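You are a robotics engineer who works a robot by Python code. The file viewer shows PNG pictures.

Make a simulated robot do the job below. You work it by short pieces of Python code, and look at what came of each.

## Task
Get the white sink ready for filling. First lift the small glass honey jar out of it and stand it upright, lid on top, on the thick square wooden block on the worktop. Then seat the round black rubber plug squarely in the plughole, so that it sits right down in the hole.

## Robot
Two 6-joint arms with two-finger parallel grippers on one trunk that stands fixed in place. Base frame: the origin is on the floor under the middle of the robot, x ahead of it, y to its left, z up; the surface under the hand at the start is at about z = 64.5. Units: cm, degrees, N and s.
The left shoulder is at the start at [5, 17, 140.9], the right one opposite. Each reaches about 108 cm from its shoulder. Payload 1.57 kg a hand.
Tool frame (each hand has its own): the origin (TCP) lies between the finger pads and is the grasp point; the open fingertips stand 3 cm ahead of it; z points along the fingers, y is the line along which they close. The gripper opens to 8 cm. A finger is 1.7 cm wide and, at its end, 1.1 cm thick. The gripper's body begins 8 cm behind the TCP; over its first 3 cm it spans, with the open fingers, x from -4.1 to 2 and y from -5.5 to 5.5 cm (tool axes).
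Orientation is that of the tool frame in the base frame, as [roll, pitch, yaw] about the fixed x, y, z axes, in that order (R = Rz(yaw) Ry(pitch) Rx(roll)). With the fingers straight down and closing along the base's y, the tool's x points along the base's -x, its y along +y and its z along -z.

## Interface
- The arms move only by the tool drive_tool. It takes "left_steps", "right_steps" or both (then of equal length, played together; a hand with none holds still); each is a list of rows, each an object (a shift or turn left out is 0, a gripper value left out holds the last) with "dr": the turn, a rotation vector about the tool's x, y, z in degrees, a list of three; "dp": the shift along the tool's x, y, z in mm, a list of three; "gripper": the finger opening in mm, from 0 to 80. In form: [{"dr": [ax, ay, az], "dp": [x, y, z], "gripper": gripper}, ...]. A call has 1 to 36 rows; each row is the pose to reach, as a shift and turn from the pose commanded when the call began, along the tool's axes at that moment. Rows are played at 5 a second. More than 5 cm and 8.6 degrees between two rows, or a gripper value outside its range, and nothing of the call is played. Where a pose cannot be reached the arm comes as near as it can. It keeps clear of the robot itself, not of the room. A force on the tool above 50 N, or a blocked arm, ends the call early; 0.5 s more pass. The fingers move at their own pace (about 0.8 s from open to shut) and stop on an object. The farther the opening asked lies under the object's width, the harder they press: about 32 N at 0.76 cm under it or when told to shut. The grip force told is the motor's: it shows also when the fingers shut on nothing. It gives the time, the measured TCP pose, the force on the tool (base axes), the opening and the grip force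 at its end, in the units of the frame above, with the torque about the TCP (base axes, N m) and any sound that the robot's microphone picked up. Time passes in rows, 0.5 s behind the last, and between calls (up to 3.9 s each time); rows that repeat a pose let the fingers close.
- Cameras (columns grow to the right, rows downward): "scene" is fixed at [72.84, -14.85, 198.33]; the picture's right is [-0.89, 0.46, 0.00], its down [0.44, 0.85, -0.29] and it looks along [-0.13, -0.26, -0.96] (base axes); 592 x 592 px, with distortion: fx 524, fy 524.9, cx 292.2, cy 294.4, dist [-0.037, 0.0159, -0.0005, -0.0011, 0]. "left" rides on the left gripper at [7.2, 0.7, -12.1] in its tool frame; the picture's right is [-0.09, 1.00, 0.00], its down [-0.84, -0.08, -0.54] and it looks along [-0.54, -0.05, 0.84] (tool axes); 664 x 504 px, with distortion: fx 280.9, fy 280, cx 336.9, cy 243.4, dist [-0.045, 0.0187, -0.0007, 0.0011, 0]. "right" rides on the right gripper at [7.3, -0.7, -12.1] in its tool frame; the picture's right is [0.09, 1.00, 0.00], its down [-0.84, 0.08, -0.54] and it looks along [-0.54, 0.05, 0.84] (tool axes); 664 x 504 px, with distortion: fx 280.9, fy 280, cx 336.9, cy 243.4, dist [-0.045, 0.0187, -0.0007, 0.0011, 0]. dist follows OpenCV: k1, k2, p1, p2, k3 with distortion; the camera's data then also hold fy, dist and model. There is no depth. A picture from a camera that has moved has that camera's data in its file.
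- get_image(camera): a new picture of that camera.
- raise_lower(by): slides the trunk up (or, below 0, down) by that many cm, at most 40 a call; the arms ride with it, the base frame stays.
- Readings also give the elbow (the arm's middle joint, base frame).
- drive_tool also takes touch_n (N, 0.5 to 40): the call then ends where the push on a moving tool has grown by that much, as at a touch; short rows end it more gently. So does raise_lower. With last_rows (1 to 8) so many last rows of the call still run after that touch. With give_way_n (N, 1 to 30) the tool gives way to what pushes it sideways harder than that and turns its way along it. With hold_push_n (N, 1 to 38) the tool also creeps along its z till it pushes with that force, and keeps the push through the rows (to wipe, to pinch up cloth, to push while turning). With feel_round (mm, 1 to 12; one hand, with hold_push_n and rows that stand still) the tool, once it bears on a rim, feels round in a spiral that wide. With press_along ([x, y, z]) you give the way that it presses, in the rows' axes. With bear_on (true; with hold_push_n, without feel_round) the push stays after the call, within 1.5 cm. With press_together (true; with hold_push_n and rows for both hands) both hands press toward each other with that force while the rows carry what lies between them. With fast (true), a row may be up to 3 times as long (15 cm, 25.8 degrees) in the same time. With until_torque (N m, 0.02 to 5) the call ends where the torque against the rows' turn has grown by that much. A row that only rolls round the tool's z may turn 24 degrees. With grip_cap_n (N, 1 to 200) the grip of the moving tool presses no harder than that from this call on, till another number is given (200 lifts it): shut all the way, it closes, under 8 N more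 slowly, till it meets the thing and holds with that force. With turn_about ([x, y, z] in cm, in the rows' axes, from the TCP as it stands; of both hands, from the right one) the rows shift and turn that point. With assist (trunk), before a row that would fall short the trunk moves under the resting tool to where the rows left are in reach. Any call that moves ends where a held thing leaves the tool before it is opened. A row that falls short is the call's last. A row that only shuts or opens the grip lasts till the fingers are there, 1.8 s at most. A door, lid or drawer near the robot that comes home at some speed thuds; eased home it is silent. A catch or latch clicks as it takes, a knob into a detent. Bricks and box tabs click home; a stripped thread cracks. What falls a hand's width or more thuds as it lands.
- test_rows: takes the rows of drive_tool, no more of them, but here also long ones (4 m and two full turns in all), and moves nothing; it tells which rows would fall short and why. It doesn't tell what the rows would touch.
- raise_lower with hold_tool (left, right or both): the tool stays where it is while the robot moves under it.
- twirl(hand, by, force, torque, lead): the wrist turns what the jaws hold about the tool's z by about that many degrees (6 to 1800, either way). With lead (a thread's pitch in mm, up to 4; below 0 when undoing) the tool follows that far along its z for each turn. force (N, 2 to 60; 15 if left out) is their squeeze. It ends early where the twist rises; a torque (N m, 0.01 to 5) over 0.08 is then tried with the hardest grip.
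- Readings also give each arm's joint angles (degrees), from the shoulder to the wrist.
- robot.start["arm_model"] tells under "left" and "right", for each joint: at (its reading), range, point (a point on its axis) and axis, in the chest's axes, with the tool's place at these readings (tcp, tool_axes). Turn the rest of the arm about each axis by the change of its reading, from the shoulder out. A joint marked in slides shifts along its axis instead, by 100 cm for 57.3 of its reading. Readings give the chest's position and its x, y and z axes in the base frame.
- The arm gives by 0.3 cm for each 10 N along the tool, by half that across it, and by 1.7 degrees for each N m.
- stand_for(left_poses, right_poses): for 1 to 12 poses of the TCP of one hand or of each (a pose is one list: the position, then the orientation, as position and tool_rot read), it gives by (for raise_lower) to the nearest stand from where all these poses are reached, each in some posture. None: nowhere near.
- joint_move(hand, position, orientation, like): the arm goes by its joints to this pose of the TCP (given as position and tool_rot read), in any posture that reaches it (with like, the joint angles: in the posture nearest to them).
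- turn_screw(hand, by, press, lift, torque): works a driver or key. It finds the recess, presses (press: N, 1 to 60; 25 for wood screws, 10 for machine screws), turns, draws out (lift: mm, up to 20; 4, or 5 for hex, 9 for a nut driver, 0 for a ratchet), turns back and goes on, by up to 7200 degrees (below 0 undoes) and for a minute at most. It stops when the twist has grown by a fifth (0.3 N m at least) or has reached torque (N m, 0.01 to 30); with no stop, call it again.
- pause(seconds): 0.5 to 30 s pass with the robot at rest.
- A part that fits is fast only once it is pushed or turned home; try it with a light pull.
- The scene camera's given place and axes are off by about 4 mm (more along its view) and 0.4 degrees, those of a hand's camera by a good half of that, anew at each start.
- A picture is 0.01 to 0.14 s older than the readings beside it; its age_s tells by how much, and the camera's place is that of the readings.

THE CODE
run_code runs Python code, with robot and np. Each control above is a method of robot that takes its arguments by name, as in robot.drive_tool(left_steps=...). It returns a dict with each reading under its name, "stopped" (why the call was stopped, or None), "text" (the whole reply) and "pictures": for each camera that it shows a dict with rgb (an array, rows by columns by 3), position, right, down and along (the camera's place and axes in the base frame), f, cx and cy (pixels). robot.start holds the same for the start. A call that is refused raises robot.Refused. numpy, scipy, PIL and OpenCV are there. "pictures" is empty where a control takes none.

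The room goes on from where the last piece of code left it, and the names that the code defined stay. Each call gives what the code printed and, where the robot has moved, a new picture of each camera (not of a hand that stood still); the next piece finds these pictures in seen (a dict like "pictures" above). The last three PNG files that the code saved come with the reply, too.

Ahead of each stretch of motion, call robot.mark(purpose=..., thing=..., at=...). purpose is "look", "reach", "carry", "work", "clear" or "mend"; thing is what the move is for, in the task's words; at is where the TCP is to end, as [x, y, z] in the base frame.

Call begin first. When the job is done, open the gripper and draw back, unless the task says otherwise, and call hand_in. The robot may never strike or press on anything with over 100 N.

Request:
begin()

```text
The code runs in /workdir/runs/start0.
time_s: 0.0
left_position: [79.45, 17.0, 118.74]
left_tool_rot: [179.9, 0.0, -180.0]
left_wrist_force: [-0.8, 0.6, 0.7]
left_ft_torque: [0.0, 0.0, -0.01]
left_opening: 7.97
left_finger_force: 0.1
left_joint angles: [0.0, 0.0, 7.9, 11.7, 0.0, -89.9, 0.0]
left_elbow: [69.21, 17.2, 140.76]
right_position: [55.83, -58.99, 118.72]
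right_tool_rot: [-180.0, -0.1, 180.0]
right_wrist_force: [0.0, -0.3, 0.2]
right_ft_torque: [0.01, 0.0, 0.0]
right_opening: 7.99
right_finger_force: 0.0
right_joint angles: [39.6, 0.0, 6.6, 8.2, 0.0, -90.0, -39.6]
right_elbow: [48.01, -52.41, 140.89]
trunk travel left (down, up): [-91.4, 5.6]
chest position: [0.17, -0.15, 140.91]
chest axes: [[1.0, 0.0, -0.0014], [0.0, 1.0, 0.0006], [0.0014, -0.0006, 1.0]]
at 0 s; pictures: scene, right, left
```

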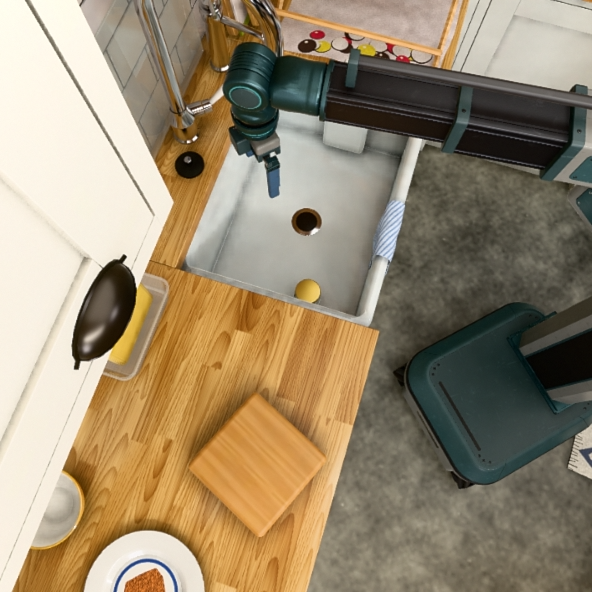

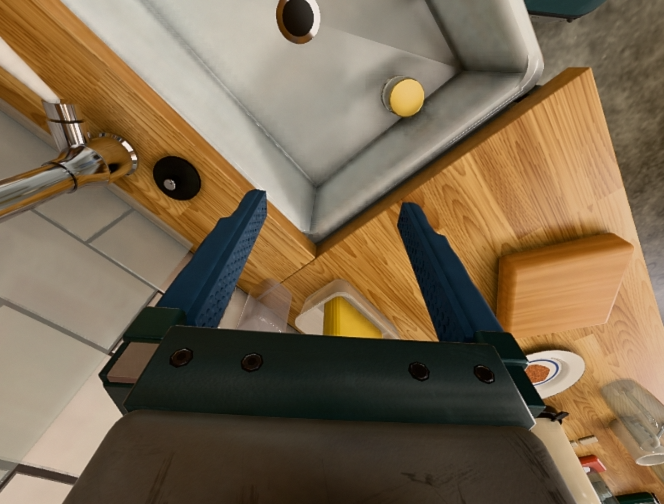

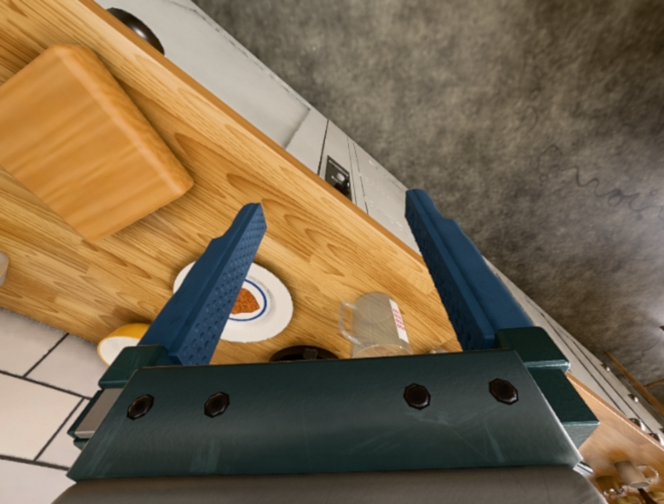

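```python
import cv2, json
from PIL import Image
S=robot.start
print(S.keys())
for k,v in S['pictures'].items():
    print(k,{a:(b if a!='rgb' else b.shape) for a,b in v.items()})
print(json.dumps(S['arm_model'],default=str))
def save(p,name,box=None,sc=1):
    im=Image.fromarray(p['rgb'])
    if box: im=im.crop(box)
    im=im.resize((int(im.width*sc),int(im.height*sc)),Image.LANCZOS); im.save(name)
P0=S['pictures']
save(P0['scene'],'a.png',(130,0,450,350),3.2)
save(P0['right'],'b.png',(0,0,664,330),2)
save(P0['scene'],'c.png',None,2)
```

```text
dict_keys(['stopped', 'text', 'time_s', 'left_position', 'left_tool_rot', 'left_wrist_force', 'left_ft_torque', 'left_opening', 'left_finger_force', 'left_joint angles', 'left_elbow', 'right_position', 'right_tool_rot', 'right_wrist_force', 'right_ft_torque', 'right_opening', 'right_finger_force', 'right_joint angles', 'right_elbow', 'trunk travel left (down, up)', 'chest position', 'chest axes', 'pictures', 'arm_model'])
scene {'position': array([ 72.84, -14.85, 198.33]), 'right': array([-0.8901,  0.4559,  0.    ]), 'down': array([ 0.4359,  0.851 , -0.2928]), 'along': array([-0.1335, -0.2607, -0.9562]), 'f': 524.0, 'cx': 292.2, 'cy': 294.4, 'fy': 524.9, 'dist': array([-0.037 ,  0.0159, -0.0005, -0.0011,  0.    ]), 'model': 'radial', 'age_s': 0.036, 'rgb': (592, 592, 3)}
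right {'position': array([ 48.74, -59.58, 130.87]), 'right': array([-9.210e-02,  9.958e-01,  3.000e-04]), 'down': array([0.837 , 0.0772, 0.5418]), 'along': array([ 0.5395,  0.0502, -0.8405]), 'f': 280.9, 'cx': 336.9, 'cy': 243.4, 'fy': 280.0, 'dist': array([-0.045 ,  0.0187, -0.0007,  0.0011,  0.    ]), 'model': 'radial', 'age_s': 0.02, 'rgb': (504, 664, 3)}
left {'position': array([ 72.14,  17.56, 130.84]), 'right': array([ 9.110e-02,  9.959e-01, -2.000e-04]), 'down': array([ 0.8374, -0.0764,  0.5412]), 'along': array([ 0.5389, -0.0495, -0.8409]), 'f': 280.9, 'cx': 336.9, 'cy': 243.4, 'fy': 280.0, 'dist': array([-0.045 ,  0.0187, -0.0007,  0.0011,  0.    ]), 'model': 'radial', 'age_s': 0.05, 'rgb': (504, 664, 3)}
{"left": {"at": [-0.01, 0.0, 7.93, 11.66, -0.02, -89.94, 0.03], "range": [[-107.0, 107.0], [0.0, 0.0], [0.0, 14.0], [0.0, 14.0], [-164.0, 164.0], [-115.0, 115.0], [-172.0, 172.0]], "point": [[4.81, 17.08, -10.93], [4.8, 17.09, 0.07], [46.64, 17.08, 0.13], [68.98, 17.08, 0.16], [68.98, 17.08, 0.16], [78.98, 17.08, 0.18], [79.0, 17.08, -6.32]], "axis": [[-0.0014, 0.0006, 1.0], [0.0, 0.0, 0.0], [1.0, -0.0002, 0.0014], [1.0, -0.0002, 0.0014], [-1.0, 0.0002, -0.0014], [-0.0002, -1.0, 0.0003], [-0.0025, 0.0003, 1.0]], "slides": [false, false, true, true, false, false, false], "tcp": [79.04, 17.07, -21.82], "tool_axes": [[-1.0, -0.0004, -0.0025], [-0.0004, 1.0, -0.0003], [0.0025, -0.0003, -1.0]]}, "right": {"at": [39.59, 0.01, 6.59, 8.18, 0.01, -89.98, -39.58], "range": [[-107.0, 107.0], [0.0, 0.0], [0.0, 14.0], [0.0, 14.0], [-164.0, 164.0], [-115.0, 115.0], [-172.0, 172.0]], "point": [[4.81, -16.92, -10.91], [4.8, -16.91, 0.09], [35.24, -42.08, 0.15], [47.79, -52.46, 0.17], [47.79, -52.46, 0.17], [55.5, -58.83, 0.19], [55.51, -58.83, -6.31]], "axis": [[0.0014, -0.0006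, -1.0], [0.0, 0.0, 0.0], [0.7707, -0.6372, 0.0015], [0.7707, -0.6372, 0.0015], [0.7707, -0.6372, 0.0015], [-0.6372, -0.7707, -0.0006], [0.0018, -0.0007, -1.0]], "slides": [false, false, true, true, false, false, false], "tcp": [55.54, -58.84, -21.81], "tool_axes": [[-1.0, 0.0001, -0.0018], [0.0001, 1.0, -0.0007], [0.0018, -0.0007, -1.0]]}}
at 0 s; pictures: a.png, b.png, c.png
```

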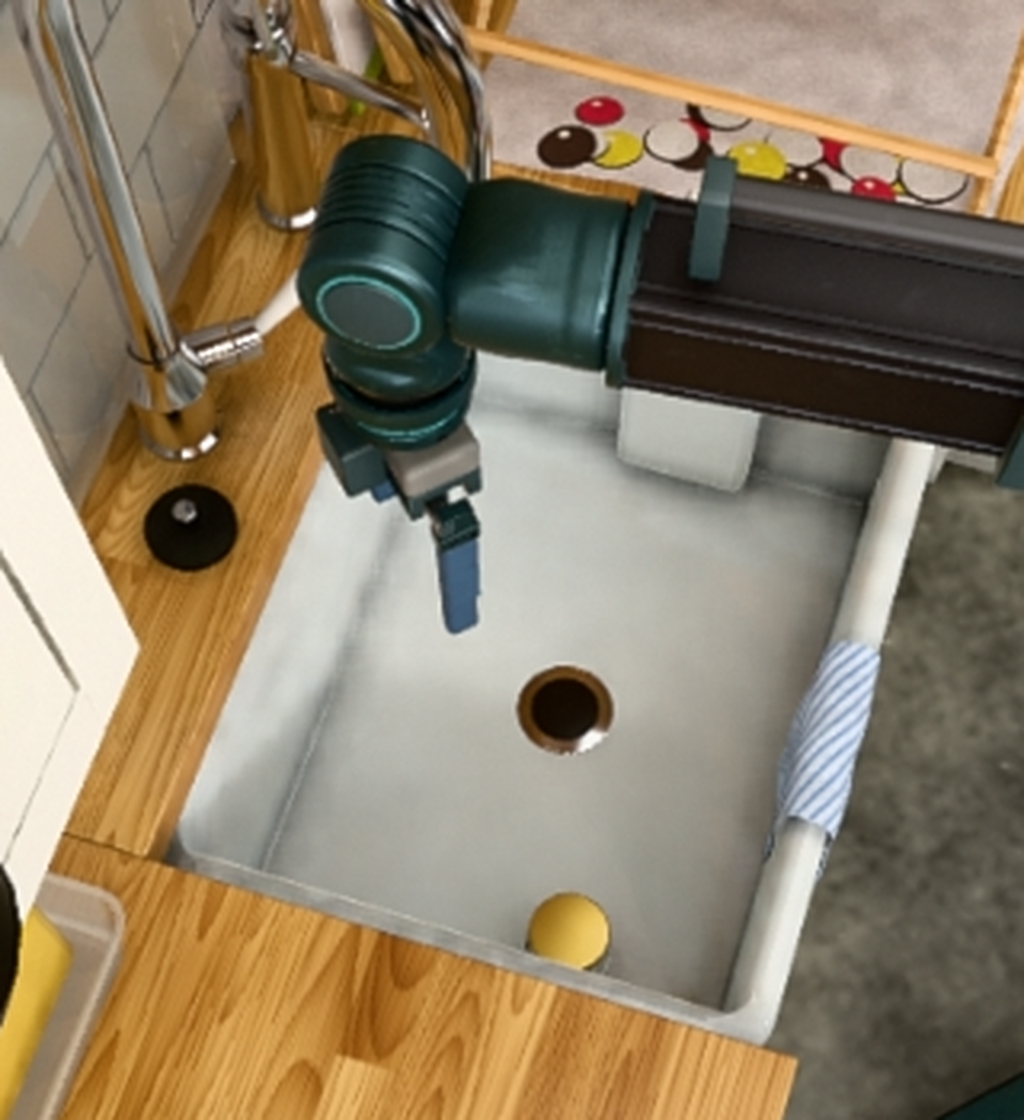

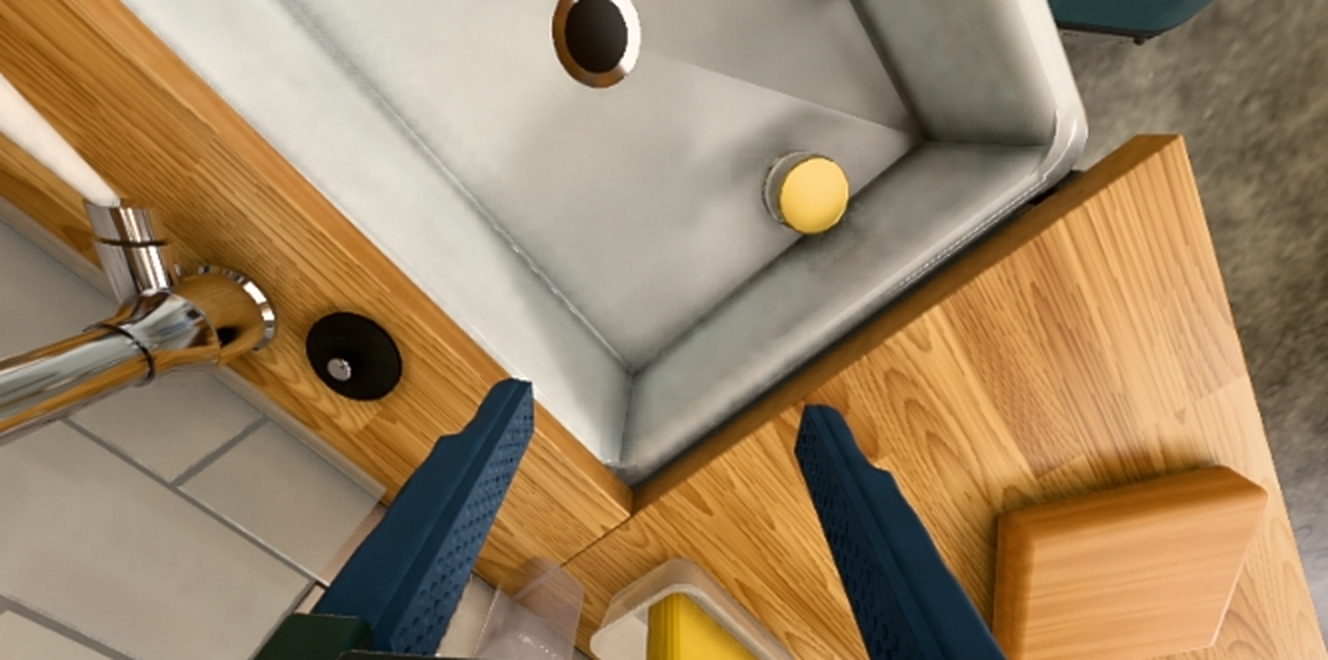

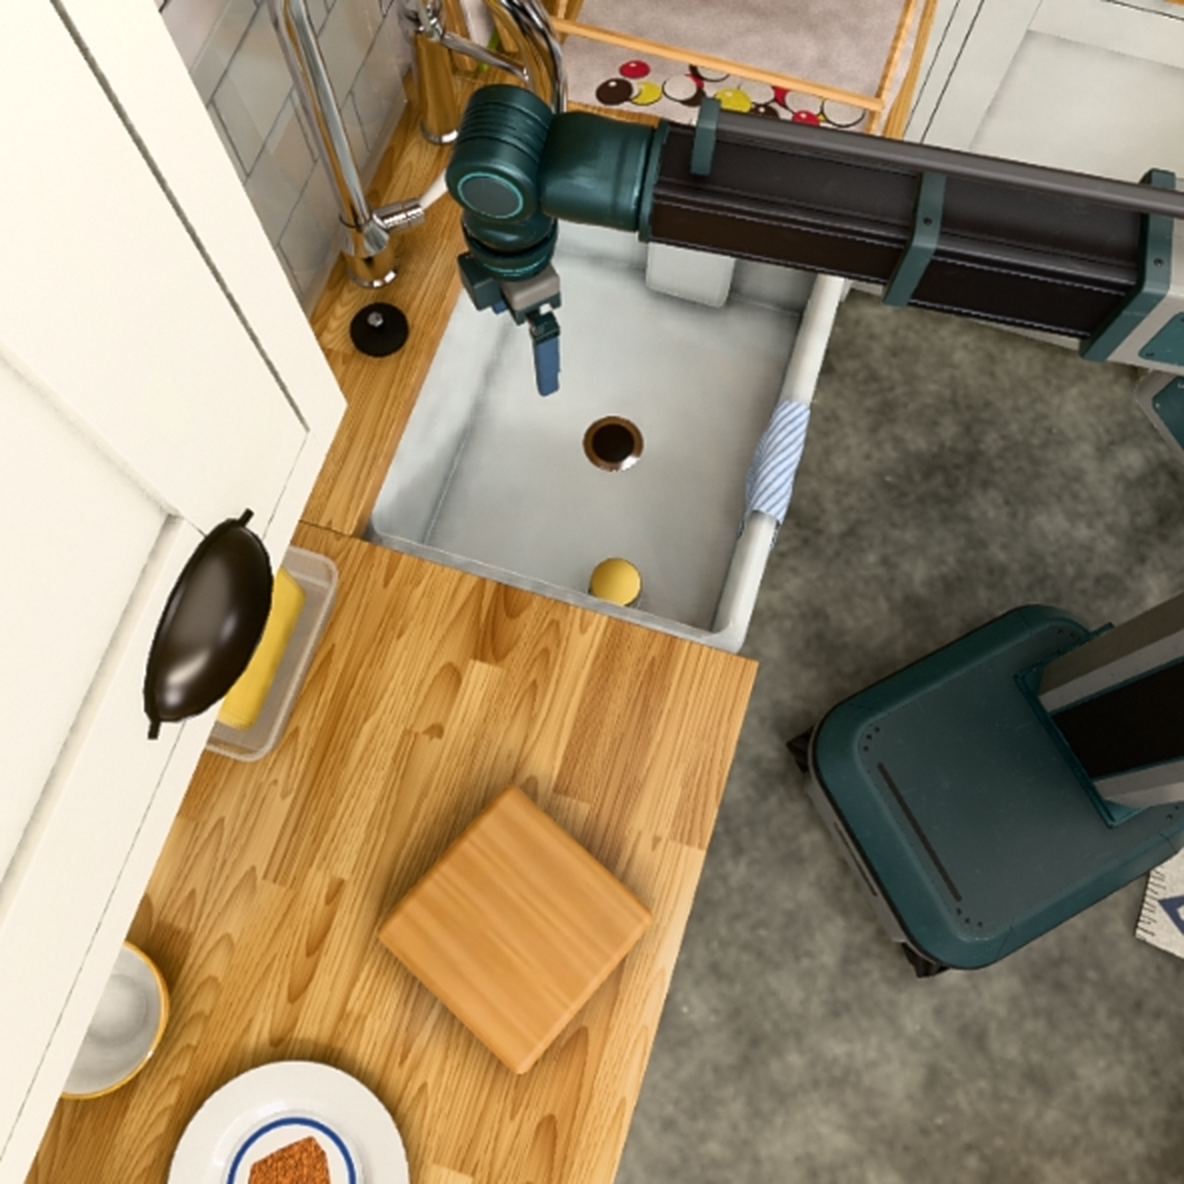

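```python
def K(p): return np.array([[p['f'],0,p['cx']],[0,p['fy'],p['cy']],[0,0,1.]])
def ray(p,uv):
    n=cv2.undistortPoints(np.array([[uv]],float),K(p),np.array(p['dist'],float))[0,0]
    d=n[0]*np.array(p['right'])+n[1]*np.array(p['down'])+np.array(p['along'])
    return np.array(p['position'],float),d/np.linalg.norm(d)
def onz(p,uv,z):
    o,d=ray(p,uv); return o+d*(z-o[2])/d[2]
def proj(p,X):
    X=np.atleast_2d(np.array(X,float))-np.array(p['position'])
    c=np.stack([X@np.array(p['right']),X@np.array(p['down']),X@np.array(p['along'])],1)
    return cv2.projectPoints(c,np.zeros(3),np.zeros(3),K(p),np.array(p['dist'],float))[0][:,0]
def tri(*obs):
    A=np.zeros((3,3));b=np.zeros(3);rs=[]
    for p,uv in obs:
        o,d=ray(p,uv);M=np.eye(3)-np.outer(d,d);A+=M;b+=M@o;rs.append((o,M))
    X=np.linalg.solve(A,b)
    return X.round(2),[round(float(np.linalg.norm(M@(X-o))),2) for o,M in rs]
def crop(p,name,c,r=40,sc=12,gam=1.0):
    a=p['rgb']
    x0,y0=int(c[0]-r),int(c[1]-r)
    im=Image.fromarray((255*(a/255.)**gam).astype(np.uint8)).crop((x0,y0,x0+2*r,y0+2*r)).resize((2*r*sc,2*r*sc),Image.BICUBIC)
    im=np.array(im)
    for x in range(x0,x0+2*r):
        if x%10==0:
            X=int((x-x0+.5)*sc); cv2.line(im,(X,0),(X,12),(255,0,0),1); cv2.putText(im,str(x),(X-12,26),0,.4,(255,0,0),1)
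    for y in range(y0,y0+2*r):
        if y%10==0:
            Y=int((y-y0+.5)*sc); cv2.line(im,(0,Y),(12,Y),(255,0,0),1); cv2.putText(im,str(y),(14,Y+4),0,.4,(255,0,0),1)
    if name: Image.fromarray(im).save(name)
    return im
sc,rc,lc=P0['scene'],P0['right'],P0['left']
print('lid',tri((sc,(307.3,290.5)),(rc,(406.5,97))))
print('hole',tri((sc,(306.3,221.2)),(rc,(298,17))))
print('knob',tri((sc,(187.3,159.3)),(rc,(169.3,184.3))))
print('plug',tri((sc,(189.3,164.4)),(rc,(176.8,177.5))))
print('wt corner',tri((sc,(378.5,330.5)),(rc,(591,67))))
print('wt in corner',tri((sc,(181,268)),(rc,(316,257))))
print('block corner',tri((sc,(326,458)),(rc,(633,247))))
print('block corner',tri((sc,(260,537)),(lc,(193,183))))
Image.fromarray(np.hstack([crop(sc,None,(189,162),25,12,.6),crop(rc,None,(176,178),30,10,.6)])).save('a.png')
Image.fromarray(np.hstack([crop(sc,None,(307,290),25,12),crop(rc,None,(403,97),30,10)])).save('b.png')
save(lc,'c.png',None,2)
```

```text
lid (array([ 52.22, -47.18,  76.93]), [0.05, 0.05])
hole (array([ 41.9 , -67.09,  68.19]), [0.1, 0.1])
knob (array([ 64.85, -82.  ,  94.14]), [0.43, 0.43])
plug (array([ 64.77, -82.12,  91.69]), [0.46, 0.46])
wt corner (array([ 45.65, -28.8 ,  91.28]), [0.26, 0.26])
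wt in corner (array([ 76.75, -60.37,  91.79]), [0.22, 0.22])
block corner (array([ 67.72, -11.51,  95.44]), [0.29, 0.29])
block corner (array([84.72, -4.47, 92.37]), [0.2, 0.2])
at 0 s; pictures: a.png, b.png, c.png
```

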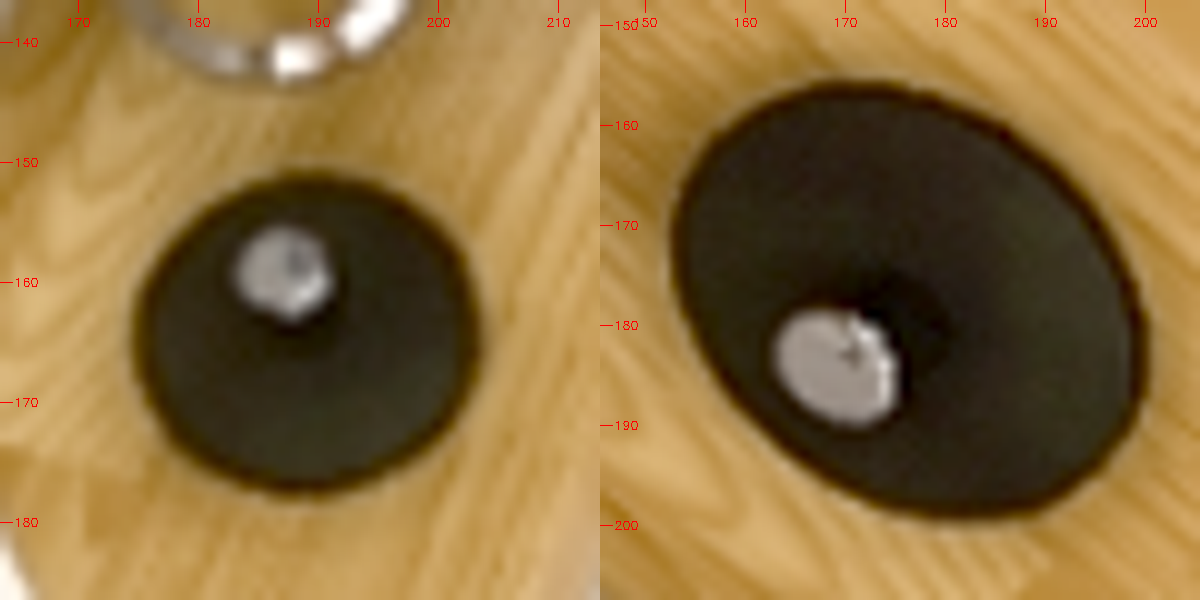

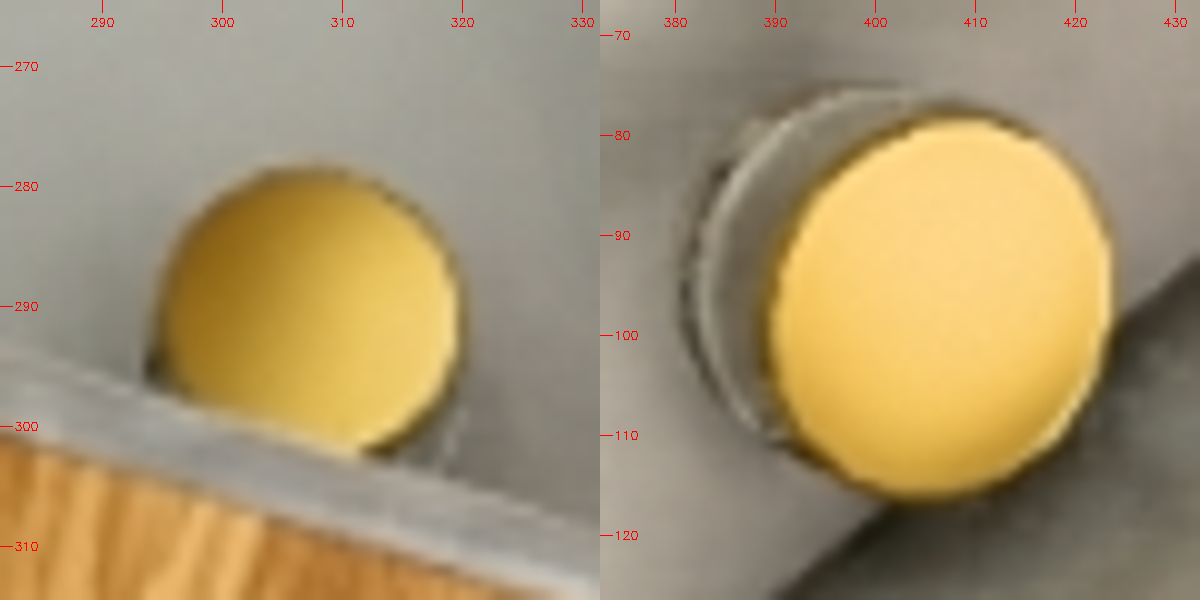

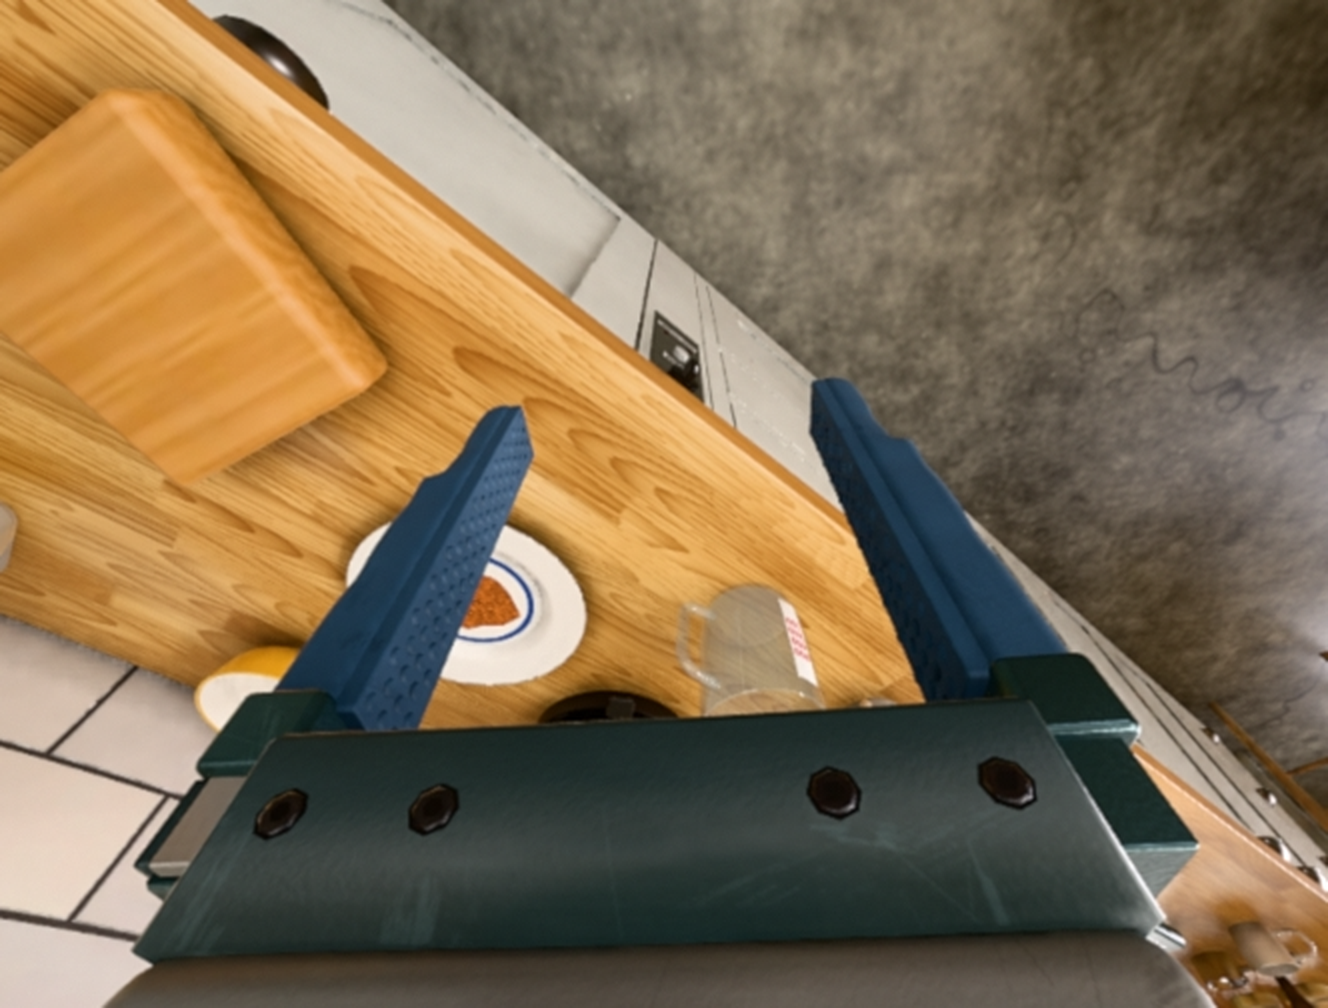

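```python
def ortho(p,z,xr=(0,120),yr=(-110,40),s=7):
    xs=np.arange(xr[0],xr[1],1/s); ys=np.arange(yr[1],yr[0],-1/s)
    X,Y=np.meshgrid(xs,ys); W=np.stack([X.ravel(),Y.ravel(),np.full(X.size,z)],1)
    uv=proj(p,W).astype(np.float32)
    dep=(W-p['position'])@p['along']; uv[dep<5]=-100
    im=cv2.remap(p['rgb'],uv[:,0].reshape(X.shape),uv[:,1].reshape(X.shape),cv2.INTER_CUBIC)
    for x in range(int(np.ceil(xr[0]/10)*10),int(xr[1]),10):
        c=int((x-xr[0])*s); cv2.line(im,(c,0),(c,im.shape[0]),(0,255,255),1); cv2.putText(im,str(x),(c+2,12),0,.45,(255,0,0),1)
    for y in range(int(np.ceil(yr[0]/10)*10),int(yr[1]),10):
        r=int((yr[1]-y)*s); cv2.line(im,(0,r),(im.shape[1],r),(0,255,255),1); cv2.putText(im,str(y),(2,r-2),0,.45,(255,0,0),1)
    return im
Image.fromarray(ortho(sc,91)).save('a.png');Image.fromarray(ortho(rc,91)).save('b.png');Image.fromarray(ortho(lc,91)).save('c.png')
```

```text
at 0 s; pictures: a.png, b.png, c.png
```

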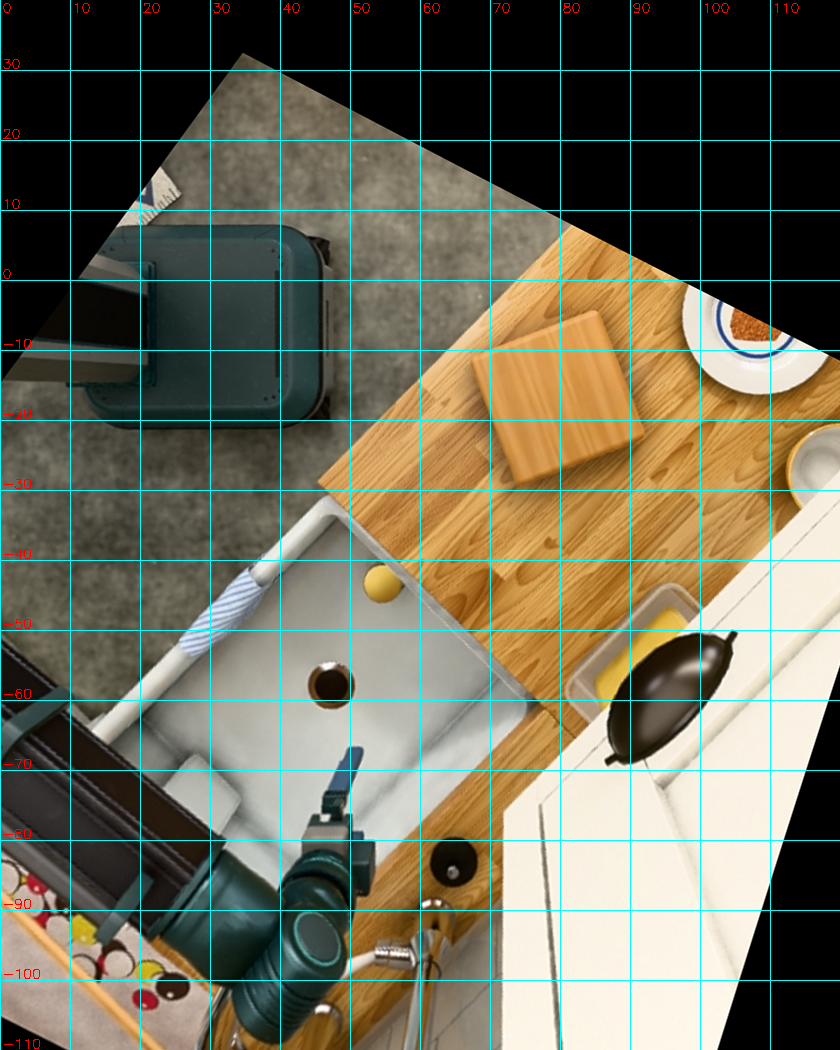

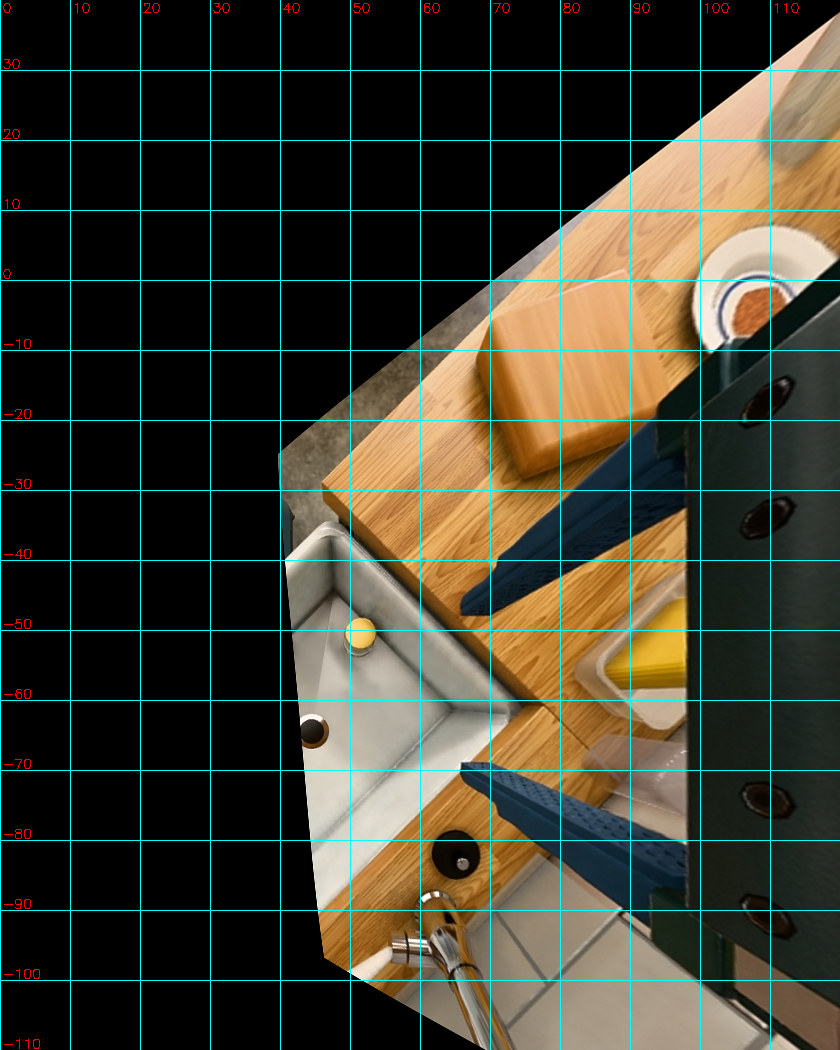

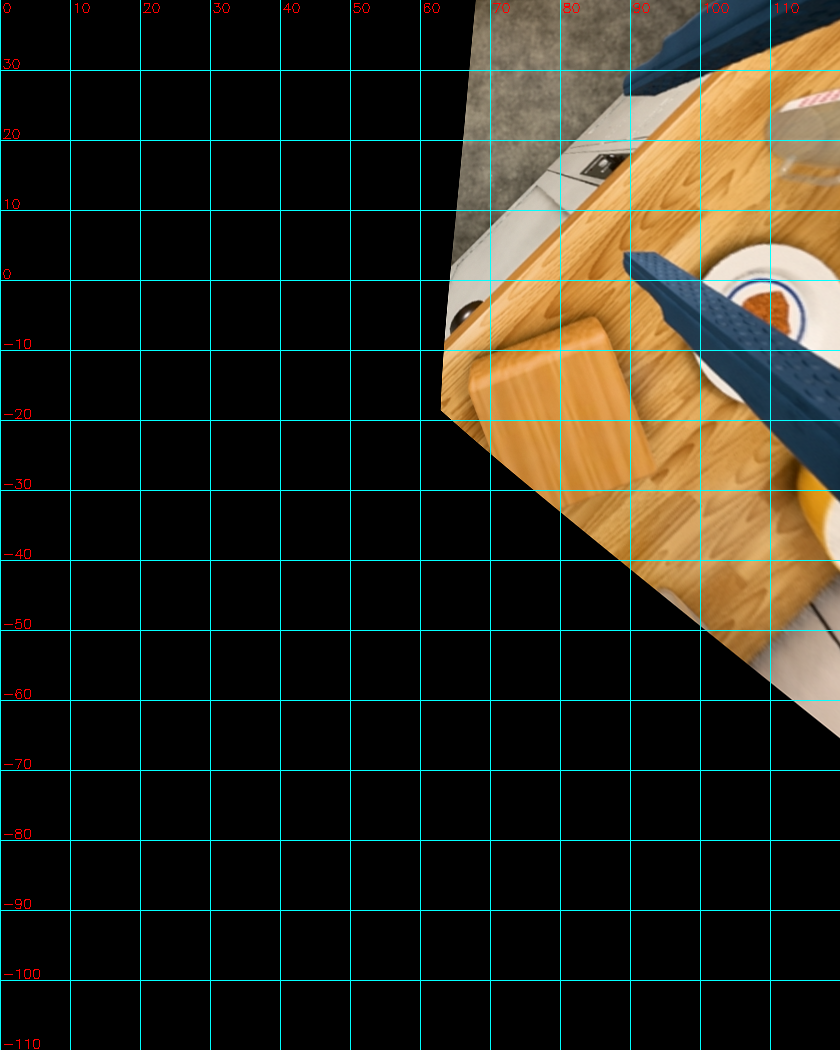

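```python
U=np.array([1,1,0])/2**.5; V=np.array([1,-1,0])/2**.5; Z=np.array([0,0,1.])
def uvz(X): X=np.array(X);return np.round([X@U,X@V,X[2]],2)
def W(u,v,z): return u*U+v*V+z*Z
def avg(cam,n=6):
    ps=[robot.get_image(camera=cam)['pictures'][cam] for i in range(n)]
    p=dict(ps[-1]); p['rgb']=np.mean([q['rgb'] for q in ps],0).round().astype(np.uint8); return p
sc,rc,lc=avg('scene'),avg('right'),avg('left')
def overlay(p,curves,name,box,s):
    im=np.array(Image.fromarray(p['rgb']).crop(box).resize((int((box[2]-box[0])*s),int((box[3]-box[1])*s)),Image.BICUBIC))
    for c in curves:
        q=((proj(p,c)-np.array(box[:2])+.5)*s).astype(np.int32)
        if len(q)==1: cv2.circle(im,tuple(map(int,q[0])),3,(255,0,0),-1)
        else: cv2.polylines(im,[q],False,(255,0,0),1)
    if name: Image.fromarray(im).save(name)
    return im
def circ(c,r,n=(0,0,1),N=60):
    n=np.array(n,float);n/=np.linalg.norm(n);a=np.cross(n,[1,0,0] if abs(n[0])<.9 else [0,1,0]);a/=np.linalg.norm(a);b=np.cross(n,a)
    t=np.linspace(0,2*np.pi,N)[:,None];return np.array(c)+r*(np.cos(t)*a+np.sin(t)*b)
w=np.array([55.8,-59,140.9]);d=np.array([.7707,-.6372,0]);e=np.array([.6372,.7707,0])
cs=[[w],circ(w+4*e,3.5,e),circ(w-4*e,3.5,e),[w,w-22.1*Z],[w,w-60*d]]
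for t in (10,25,40):
    c=w-t*d; cs.append([c+a*3.5*e+b*3.5*Z for a,b in[(1,1),(1,-1),(-1,-1),(-1,1),(1,1)]])
overlay(sc,cs,'a.png',(120,0,592,260),3)
save(sc,'b.png',(120,0,330,190),6)
save(rc,'c.png',(400,0,664,160),5)
```

```text
at 0 s; pictures: a.png, b.png, c.png
```

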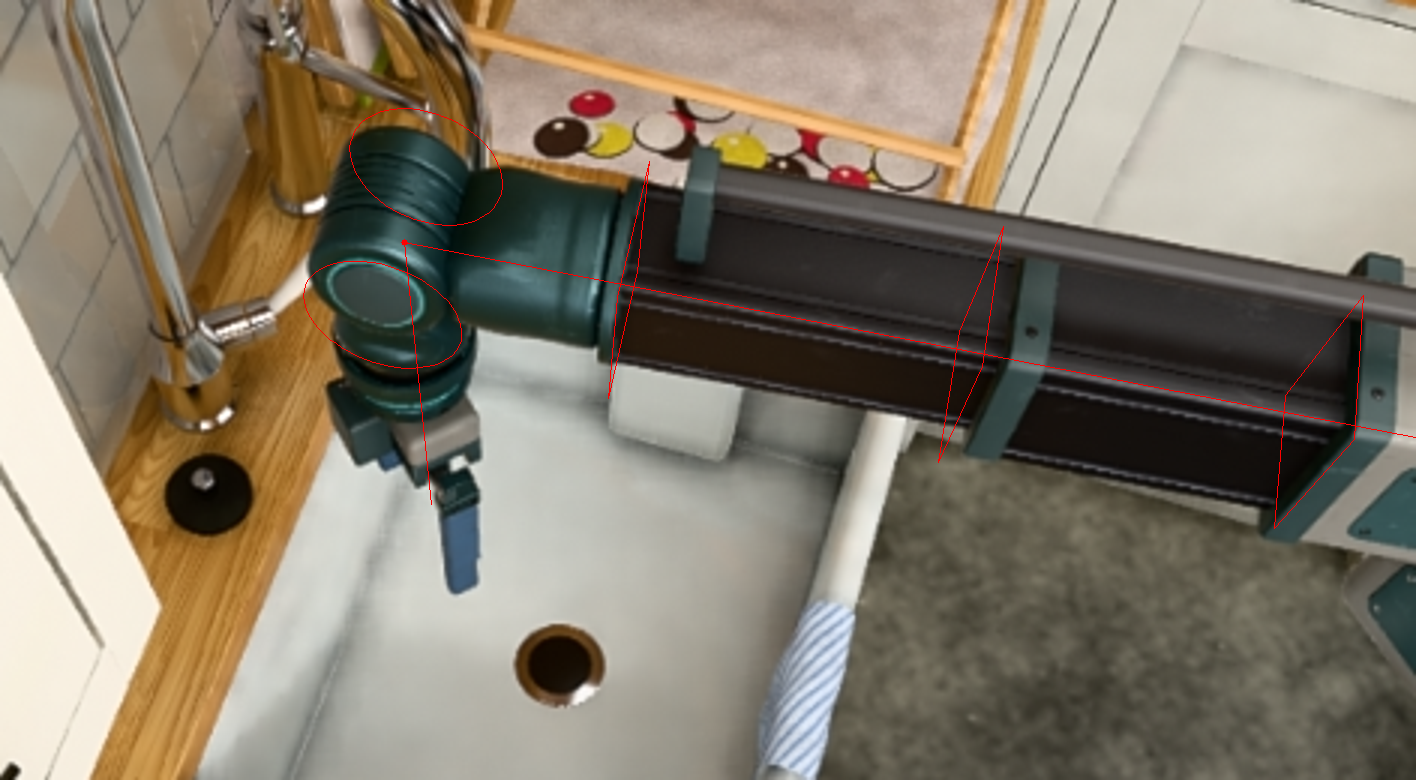

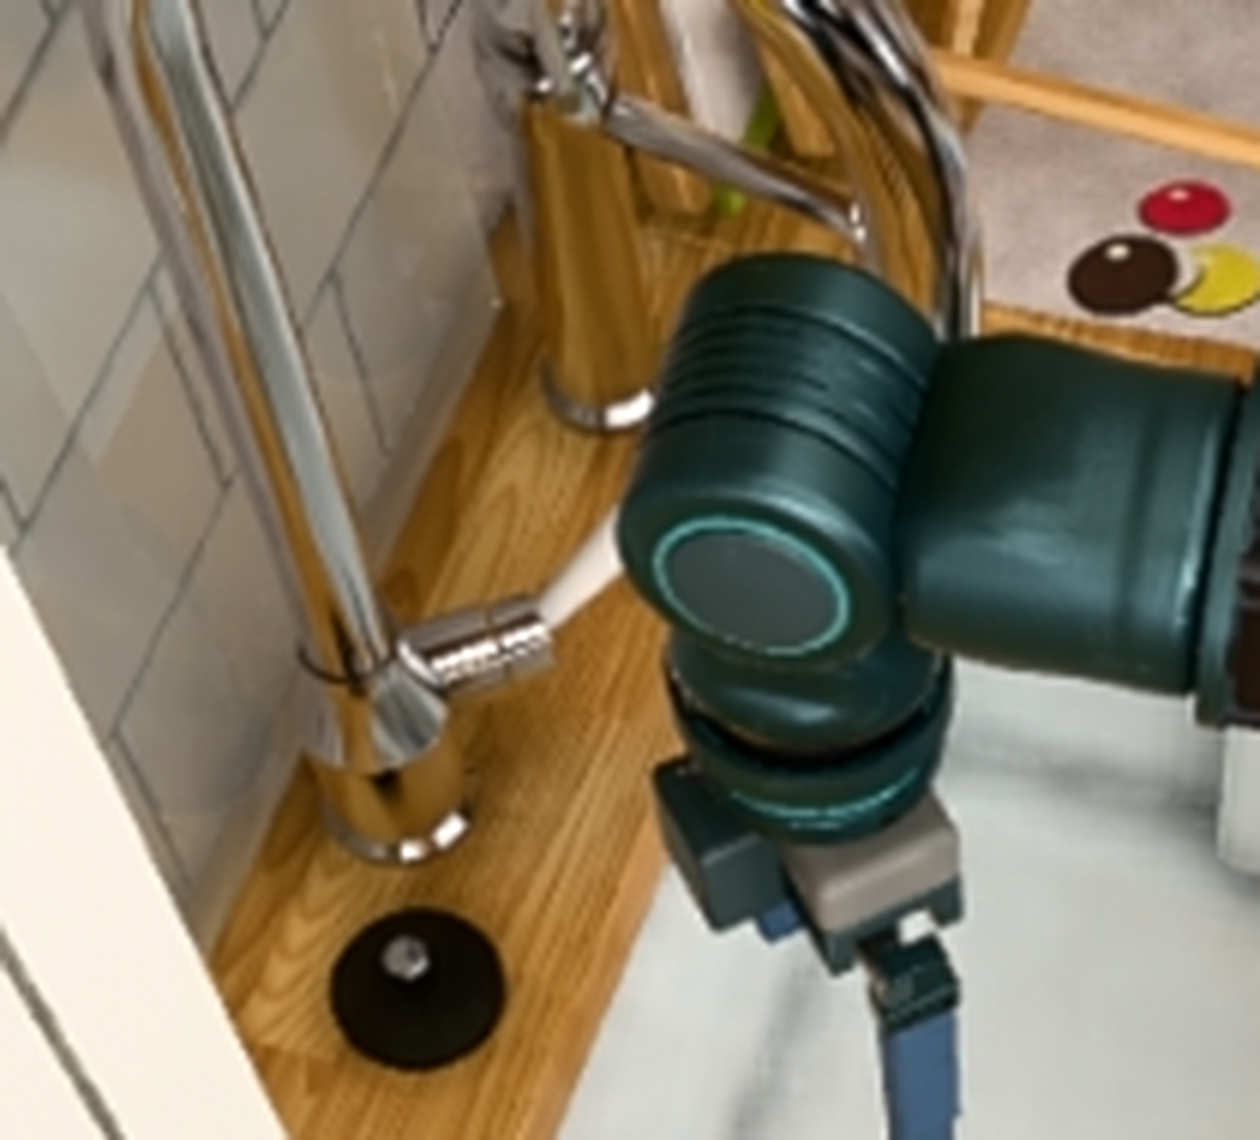

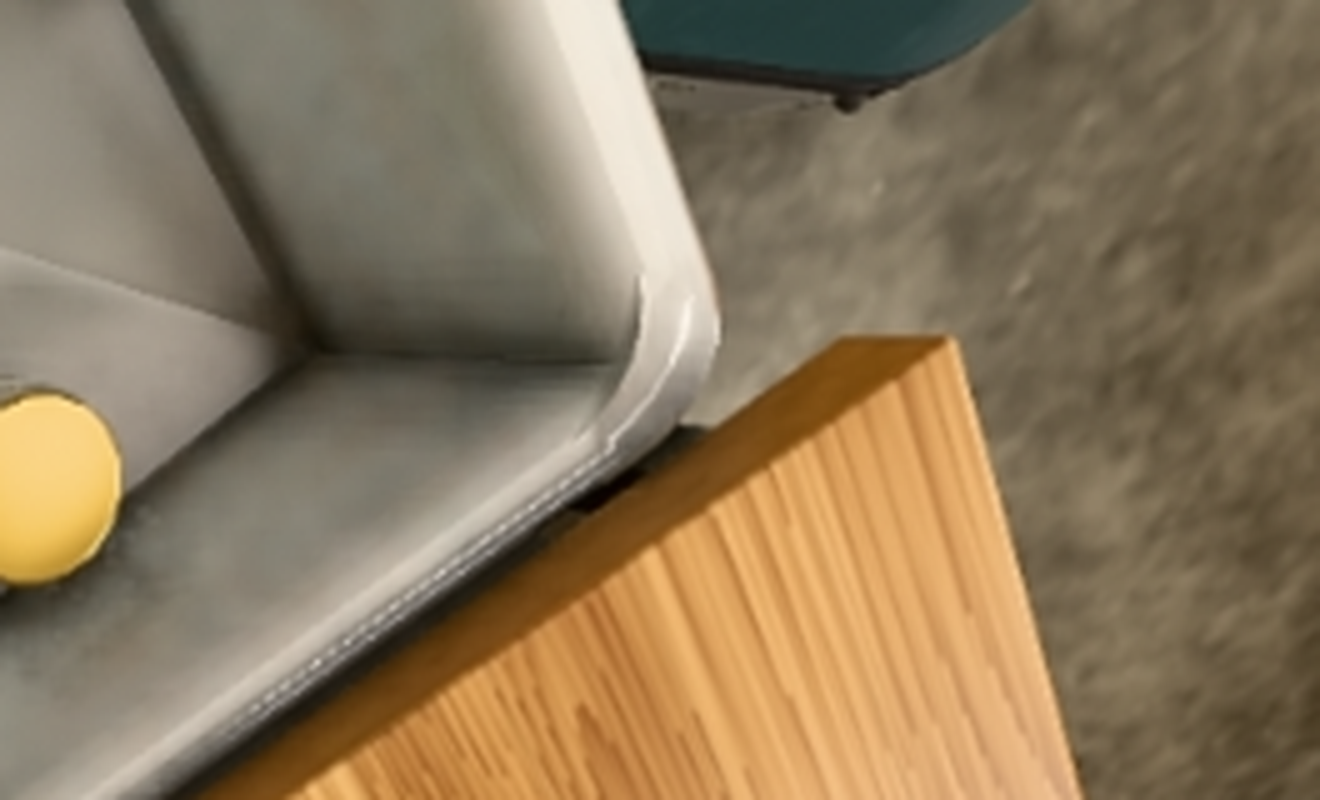

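```python
from scipy.spatial.transform import Rotation as Ro, Slerp
def RM(rpy): return Ro.from_euler('xyz',rpy,degrees=True)
def down(yaw): return RM([180,0,yaw])
cmd={'left':(np.array(S['left_position'],float),down(180)),'right':(np.array(S['right_position'],float),down(180))}
def rows(h,poses,grip=None):
    p0,R0=cmd[h];out=[]
    for i,(p,R) in enumerate(poses):
        r={'dp':(R0.inv().apply(np.array(p)-p0)*10).round(2).tolist(),'dr':(R0.inv()*R).as_rotvec(degrees=True).round(3).tolist()}
        if grip is not None: r['gripper']=float(grip[i] if np.ndim(grip) else grip)
        out.append(r)
    return out
def line(h,p,R,n,ease=True,start=None):
    p0,R0=start or cmd[h]; t=np.arange(1,n+1)/n
    if ease: t=.5*t+.5*(3*t*t-2*t**3)
    sl=Slerp([0,1],Ro.concatenate([R0,R]))
    return [(p0+(np.array(p)-p0)*s,sl(min(s,1))) for s in t]
for dz in (0,-3,-6,-12,-25):
    print(dz,robot.test_rows(right_steps=rows('right',line('right',[52.2,-47.2,118.72+dz],down(225),8)))['text'])
print(robot.stand_for(right_poses=[[64.8,-82.2,95,180,0,135]])['text'])
print(robot.stand_for(right_poses=[[79,-17,102,180,0,225]])['text'])
for uv in [(272,45),(258,10)]:
    o,d_=ray(sc,uv); t=(-20.2-o@U)/(d_@U); print(uvz(o+t*d_))
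print('floor corners',uvz(tri((sc,(208,283)),(rc,(316,186)))[0]), [uvz(onz(rc,q,z)) for q in [(316,186),(462,71)] for z in (65,68)])
print('rim corner',uvz(tri((sc,(366,320)),(rc,(534,75)))[0]))
```

```text
0 every row is in reach
-3 right hand would fall short: row 2, 3, 4, 5, 6, 7, 8 (row 2: the arm can't take that pose from this posture; short by 1.6 cm and 5.0 degrees; no clear posture reaches the last pose from here; with assist the robot looks for a place from which the rows are in reach)
-6 right hand would fall short: row 1, 2, 3, 4, 5, 6, 7, 8 (row 1: the arm can't take that pose from this posture; short by 0.9 cm and 3.0 degrees; no clear posture reaches the last pose from here; with assist the robot looks for a place from which the rows are in reach)
-12 right hand would fall short: row 1, 2, 3, 4, 5, 6, 7, 8 (row 1: the arm can't take that pose from this posture; short by 1.3 cm and 3.0 degrees; no clear posture reaches the last pose from here; with assist the robot looks for a place from which the rows are in reach)
-25 right hand would fall short: row 1, 2, 3, 4, 5, 6, 7, 8 (row 1: the arm can't take that pose from this posture; short by 2.3 cm and 4.0 degrees; the last pose is in reach with the trunk moved by -25.0 cm; with assist the robot looks for a place from which the rows are in reach)
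by: None
by: None
[-20.2   85.28 127.2 ]
[-20.2   87.33 133.88]
floor corners [ 7.42 95.47 70.17] [array([ 8.71, 96.87, 65.  ]), array([ 7.96, 95.95, 68.  ]), array([ 9.15, 57.66, 65.  ]), array([ 8.39, 58.52, 68.  ])]
rim corner [ 9.71 56.   87.4 ]
at 0 s; pictures: scene
```

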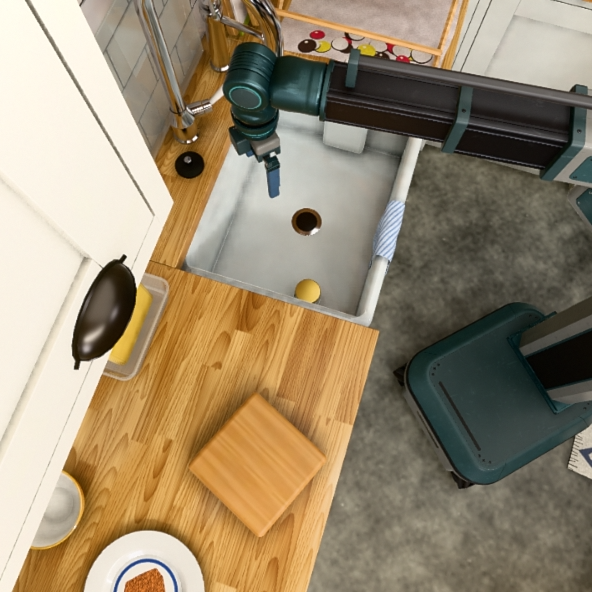

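```python
for pose in [[79,-17,102,180,0,-135],[79,-17,118.72,180,0,-135],[79,-17,98.72,180,0,-135],[64.8,-82.2,118.72,180,0,135],[64.8,-82.2,93.72,180,0,135],[52.2,-47.2,73.72,180,0,-135],[41.9,-67.1,68.72,180,0,135]]:
    print(pose,robot.stand_for(right_poses=[pose])['text'])
for p in [(64.8,-82.2),(65.1,-82.6),(65.5,-83),(79,-17)]:
    print(p,robot.test_rows(right_steps=rows('right',line('right',[*p,118.72],down(135),12)))['text'])
print(robot.test_rows(left_steps=rows('left',line('left',[66,17,118.74],down(180),8)))['text'])
```

```text
[79, -17, 102, 180, 0, -135] by: None
[79, -17, 118.72, 180, 0, -135] by: None
[79, -17, 98.72, 180, 0, -135] by: None
[64.8, -82.2, 118.72, 180, 0, 135] by: None
[64.8, -82.2, 93.72, 180, 0, 135] by: None
[52.2, -47.2, 73.72, 180, 0, -135] by: None
[41.9, -67.1, 68.72, 180, 0, 135] by: None
(64.8, -82.2) right hand would fall short: row 12 (row 12: joint 2, 3 at its end (1 is at the shoulder); short by 1.2 cm and 2.0 degrees; no clear posture reaches the last pose from here; with assist the robot looks for a place from which the rows are in reach)
(65.1, -82.6) right hand would fall short: row 11, 12 (row 11: joint 2, 3 at its end (1 is at the shoulder); short by 0.4 cm and 1.0 degrees; no clear posture reaches the last pose from here; with assist the robot looks for a place from which the rows are in reach)
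(65.5, -83) right hand would fall short: row 11, 12 (row 11: joint 2, 3 at its end (1 is at the shoulder); short by 1.0 cm and 2.0 degrees; no clear posture reaches the last pose from here; with assist the robot looks for a place from which the rows are in reach)
(79, -17) every row is in reach
every row is in reach
at 0 s; pictures: scene
```

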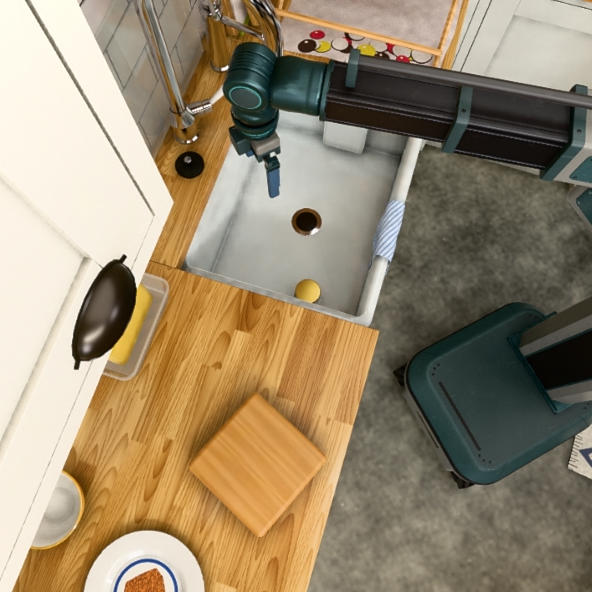

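```python
views=[('start',rc)]
def show(r,h='right'):
    print('stopped',r['stopped'],'t',r['time_s'])
    for k in ('position','tool_rot','wrist_force','ft_torque','opening','finger_force','joint angles'): print(' ',k,r.get(h+'_'+k),end=';')
    print(' chest',r.get('chest position'),'left',r.get('left_position'),r.get('left_wrist_force'))
robot.mark(purpose='reach',thing='small glass honey jar',at=[52.1,-47.3,74])
pr=line('right',[52.0,-47.4,118.72],down(225),8); pl=line('left',[69,17,118.74],down(180),8)
r=robot.drive_tool(right_steps=rows('right',pr),left_steps=rows('left',pl))
cmd['right']=pr[-1];cmd['left']=pl[-1];show(r)
```

```text
stopped None t 2.1
  position [52.12, -47.45, 118.73];  tool_rot [179.9, 0.0, -135.0];  wrist_force [-0.5, -0.4, 0.6];  ft_torque [0.01, 0.01, -0.04];  opening 7.99;  finger_force 0.0;  joint angles [32.9, 0.0, 3.8, 5.3, 0.1, -90.0, -78.0]; chest [0.14, -0.12, 140.91] left [68.82, 16.93, 118.77] [1.3, 0.9, 0.9]
at 2 s; pictures: scene, right, left
```

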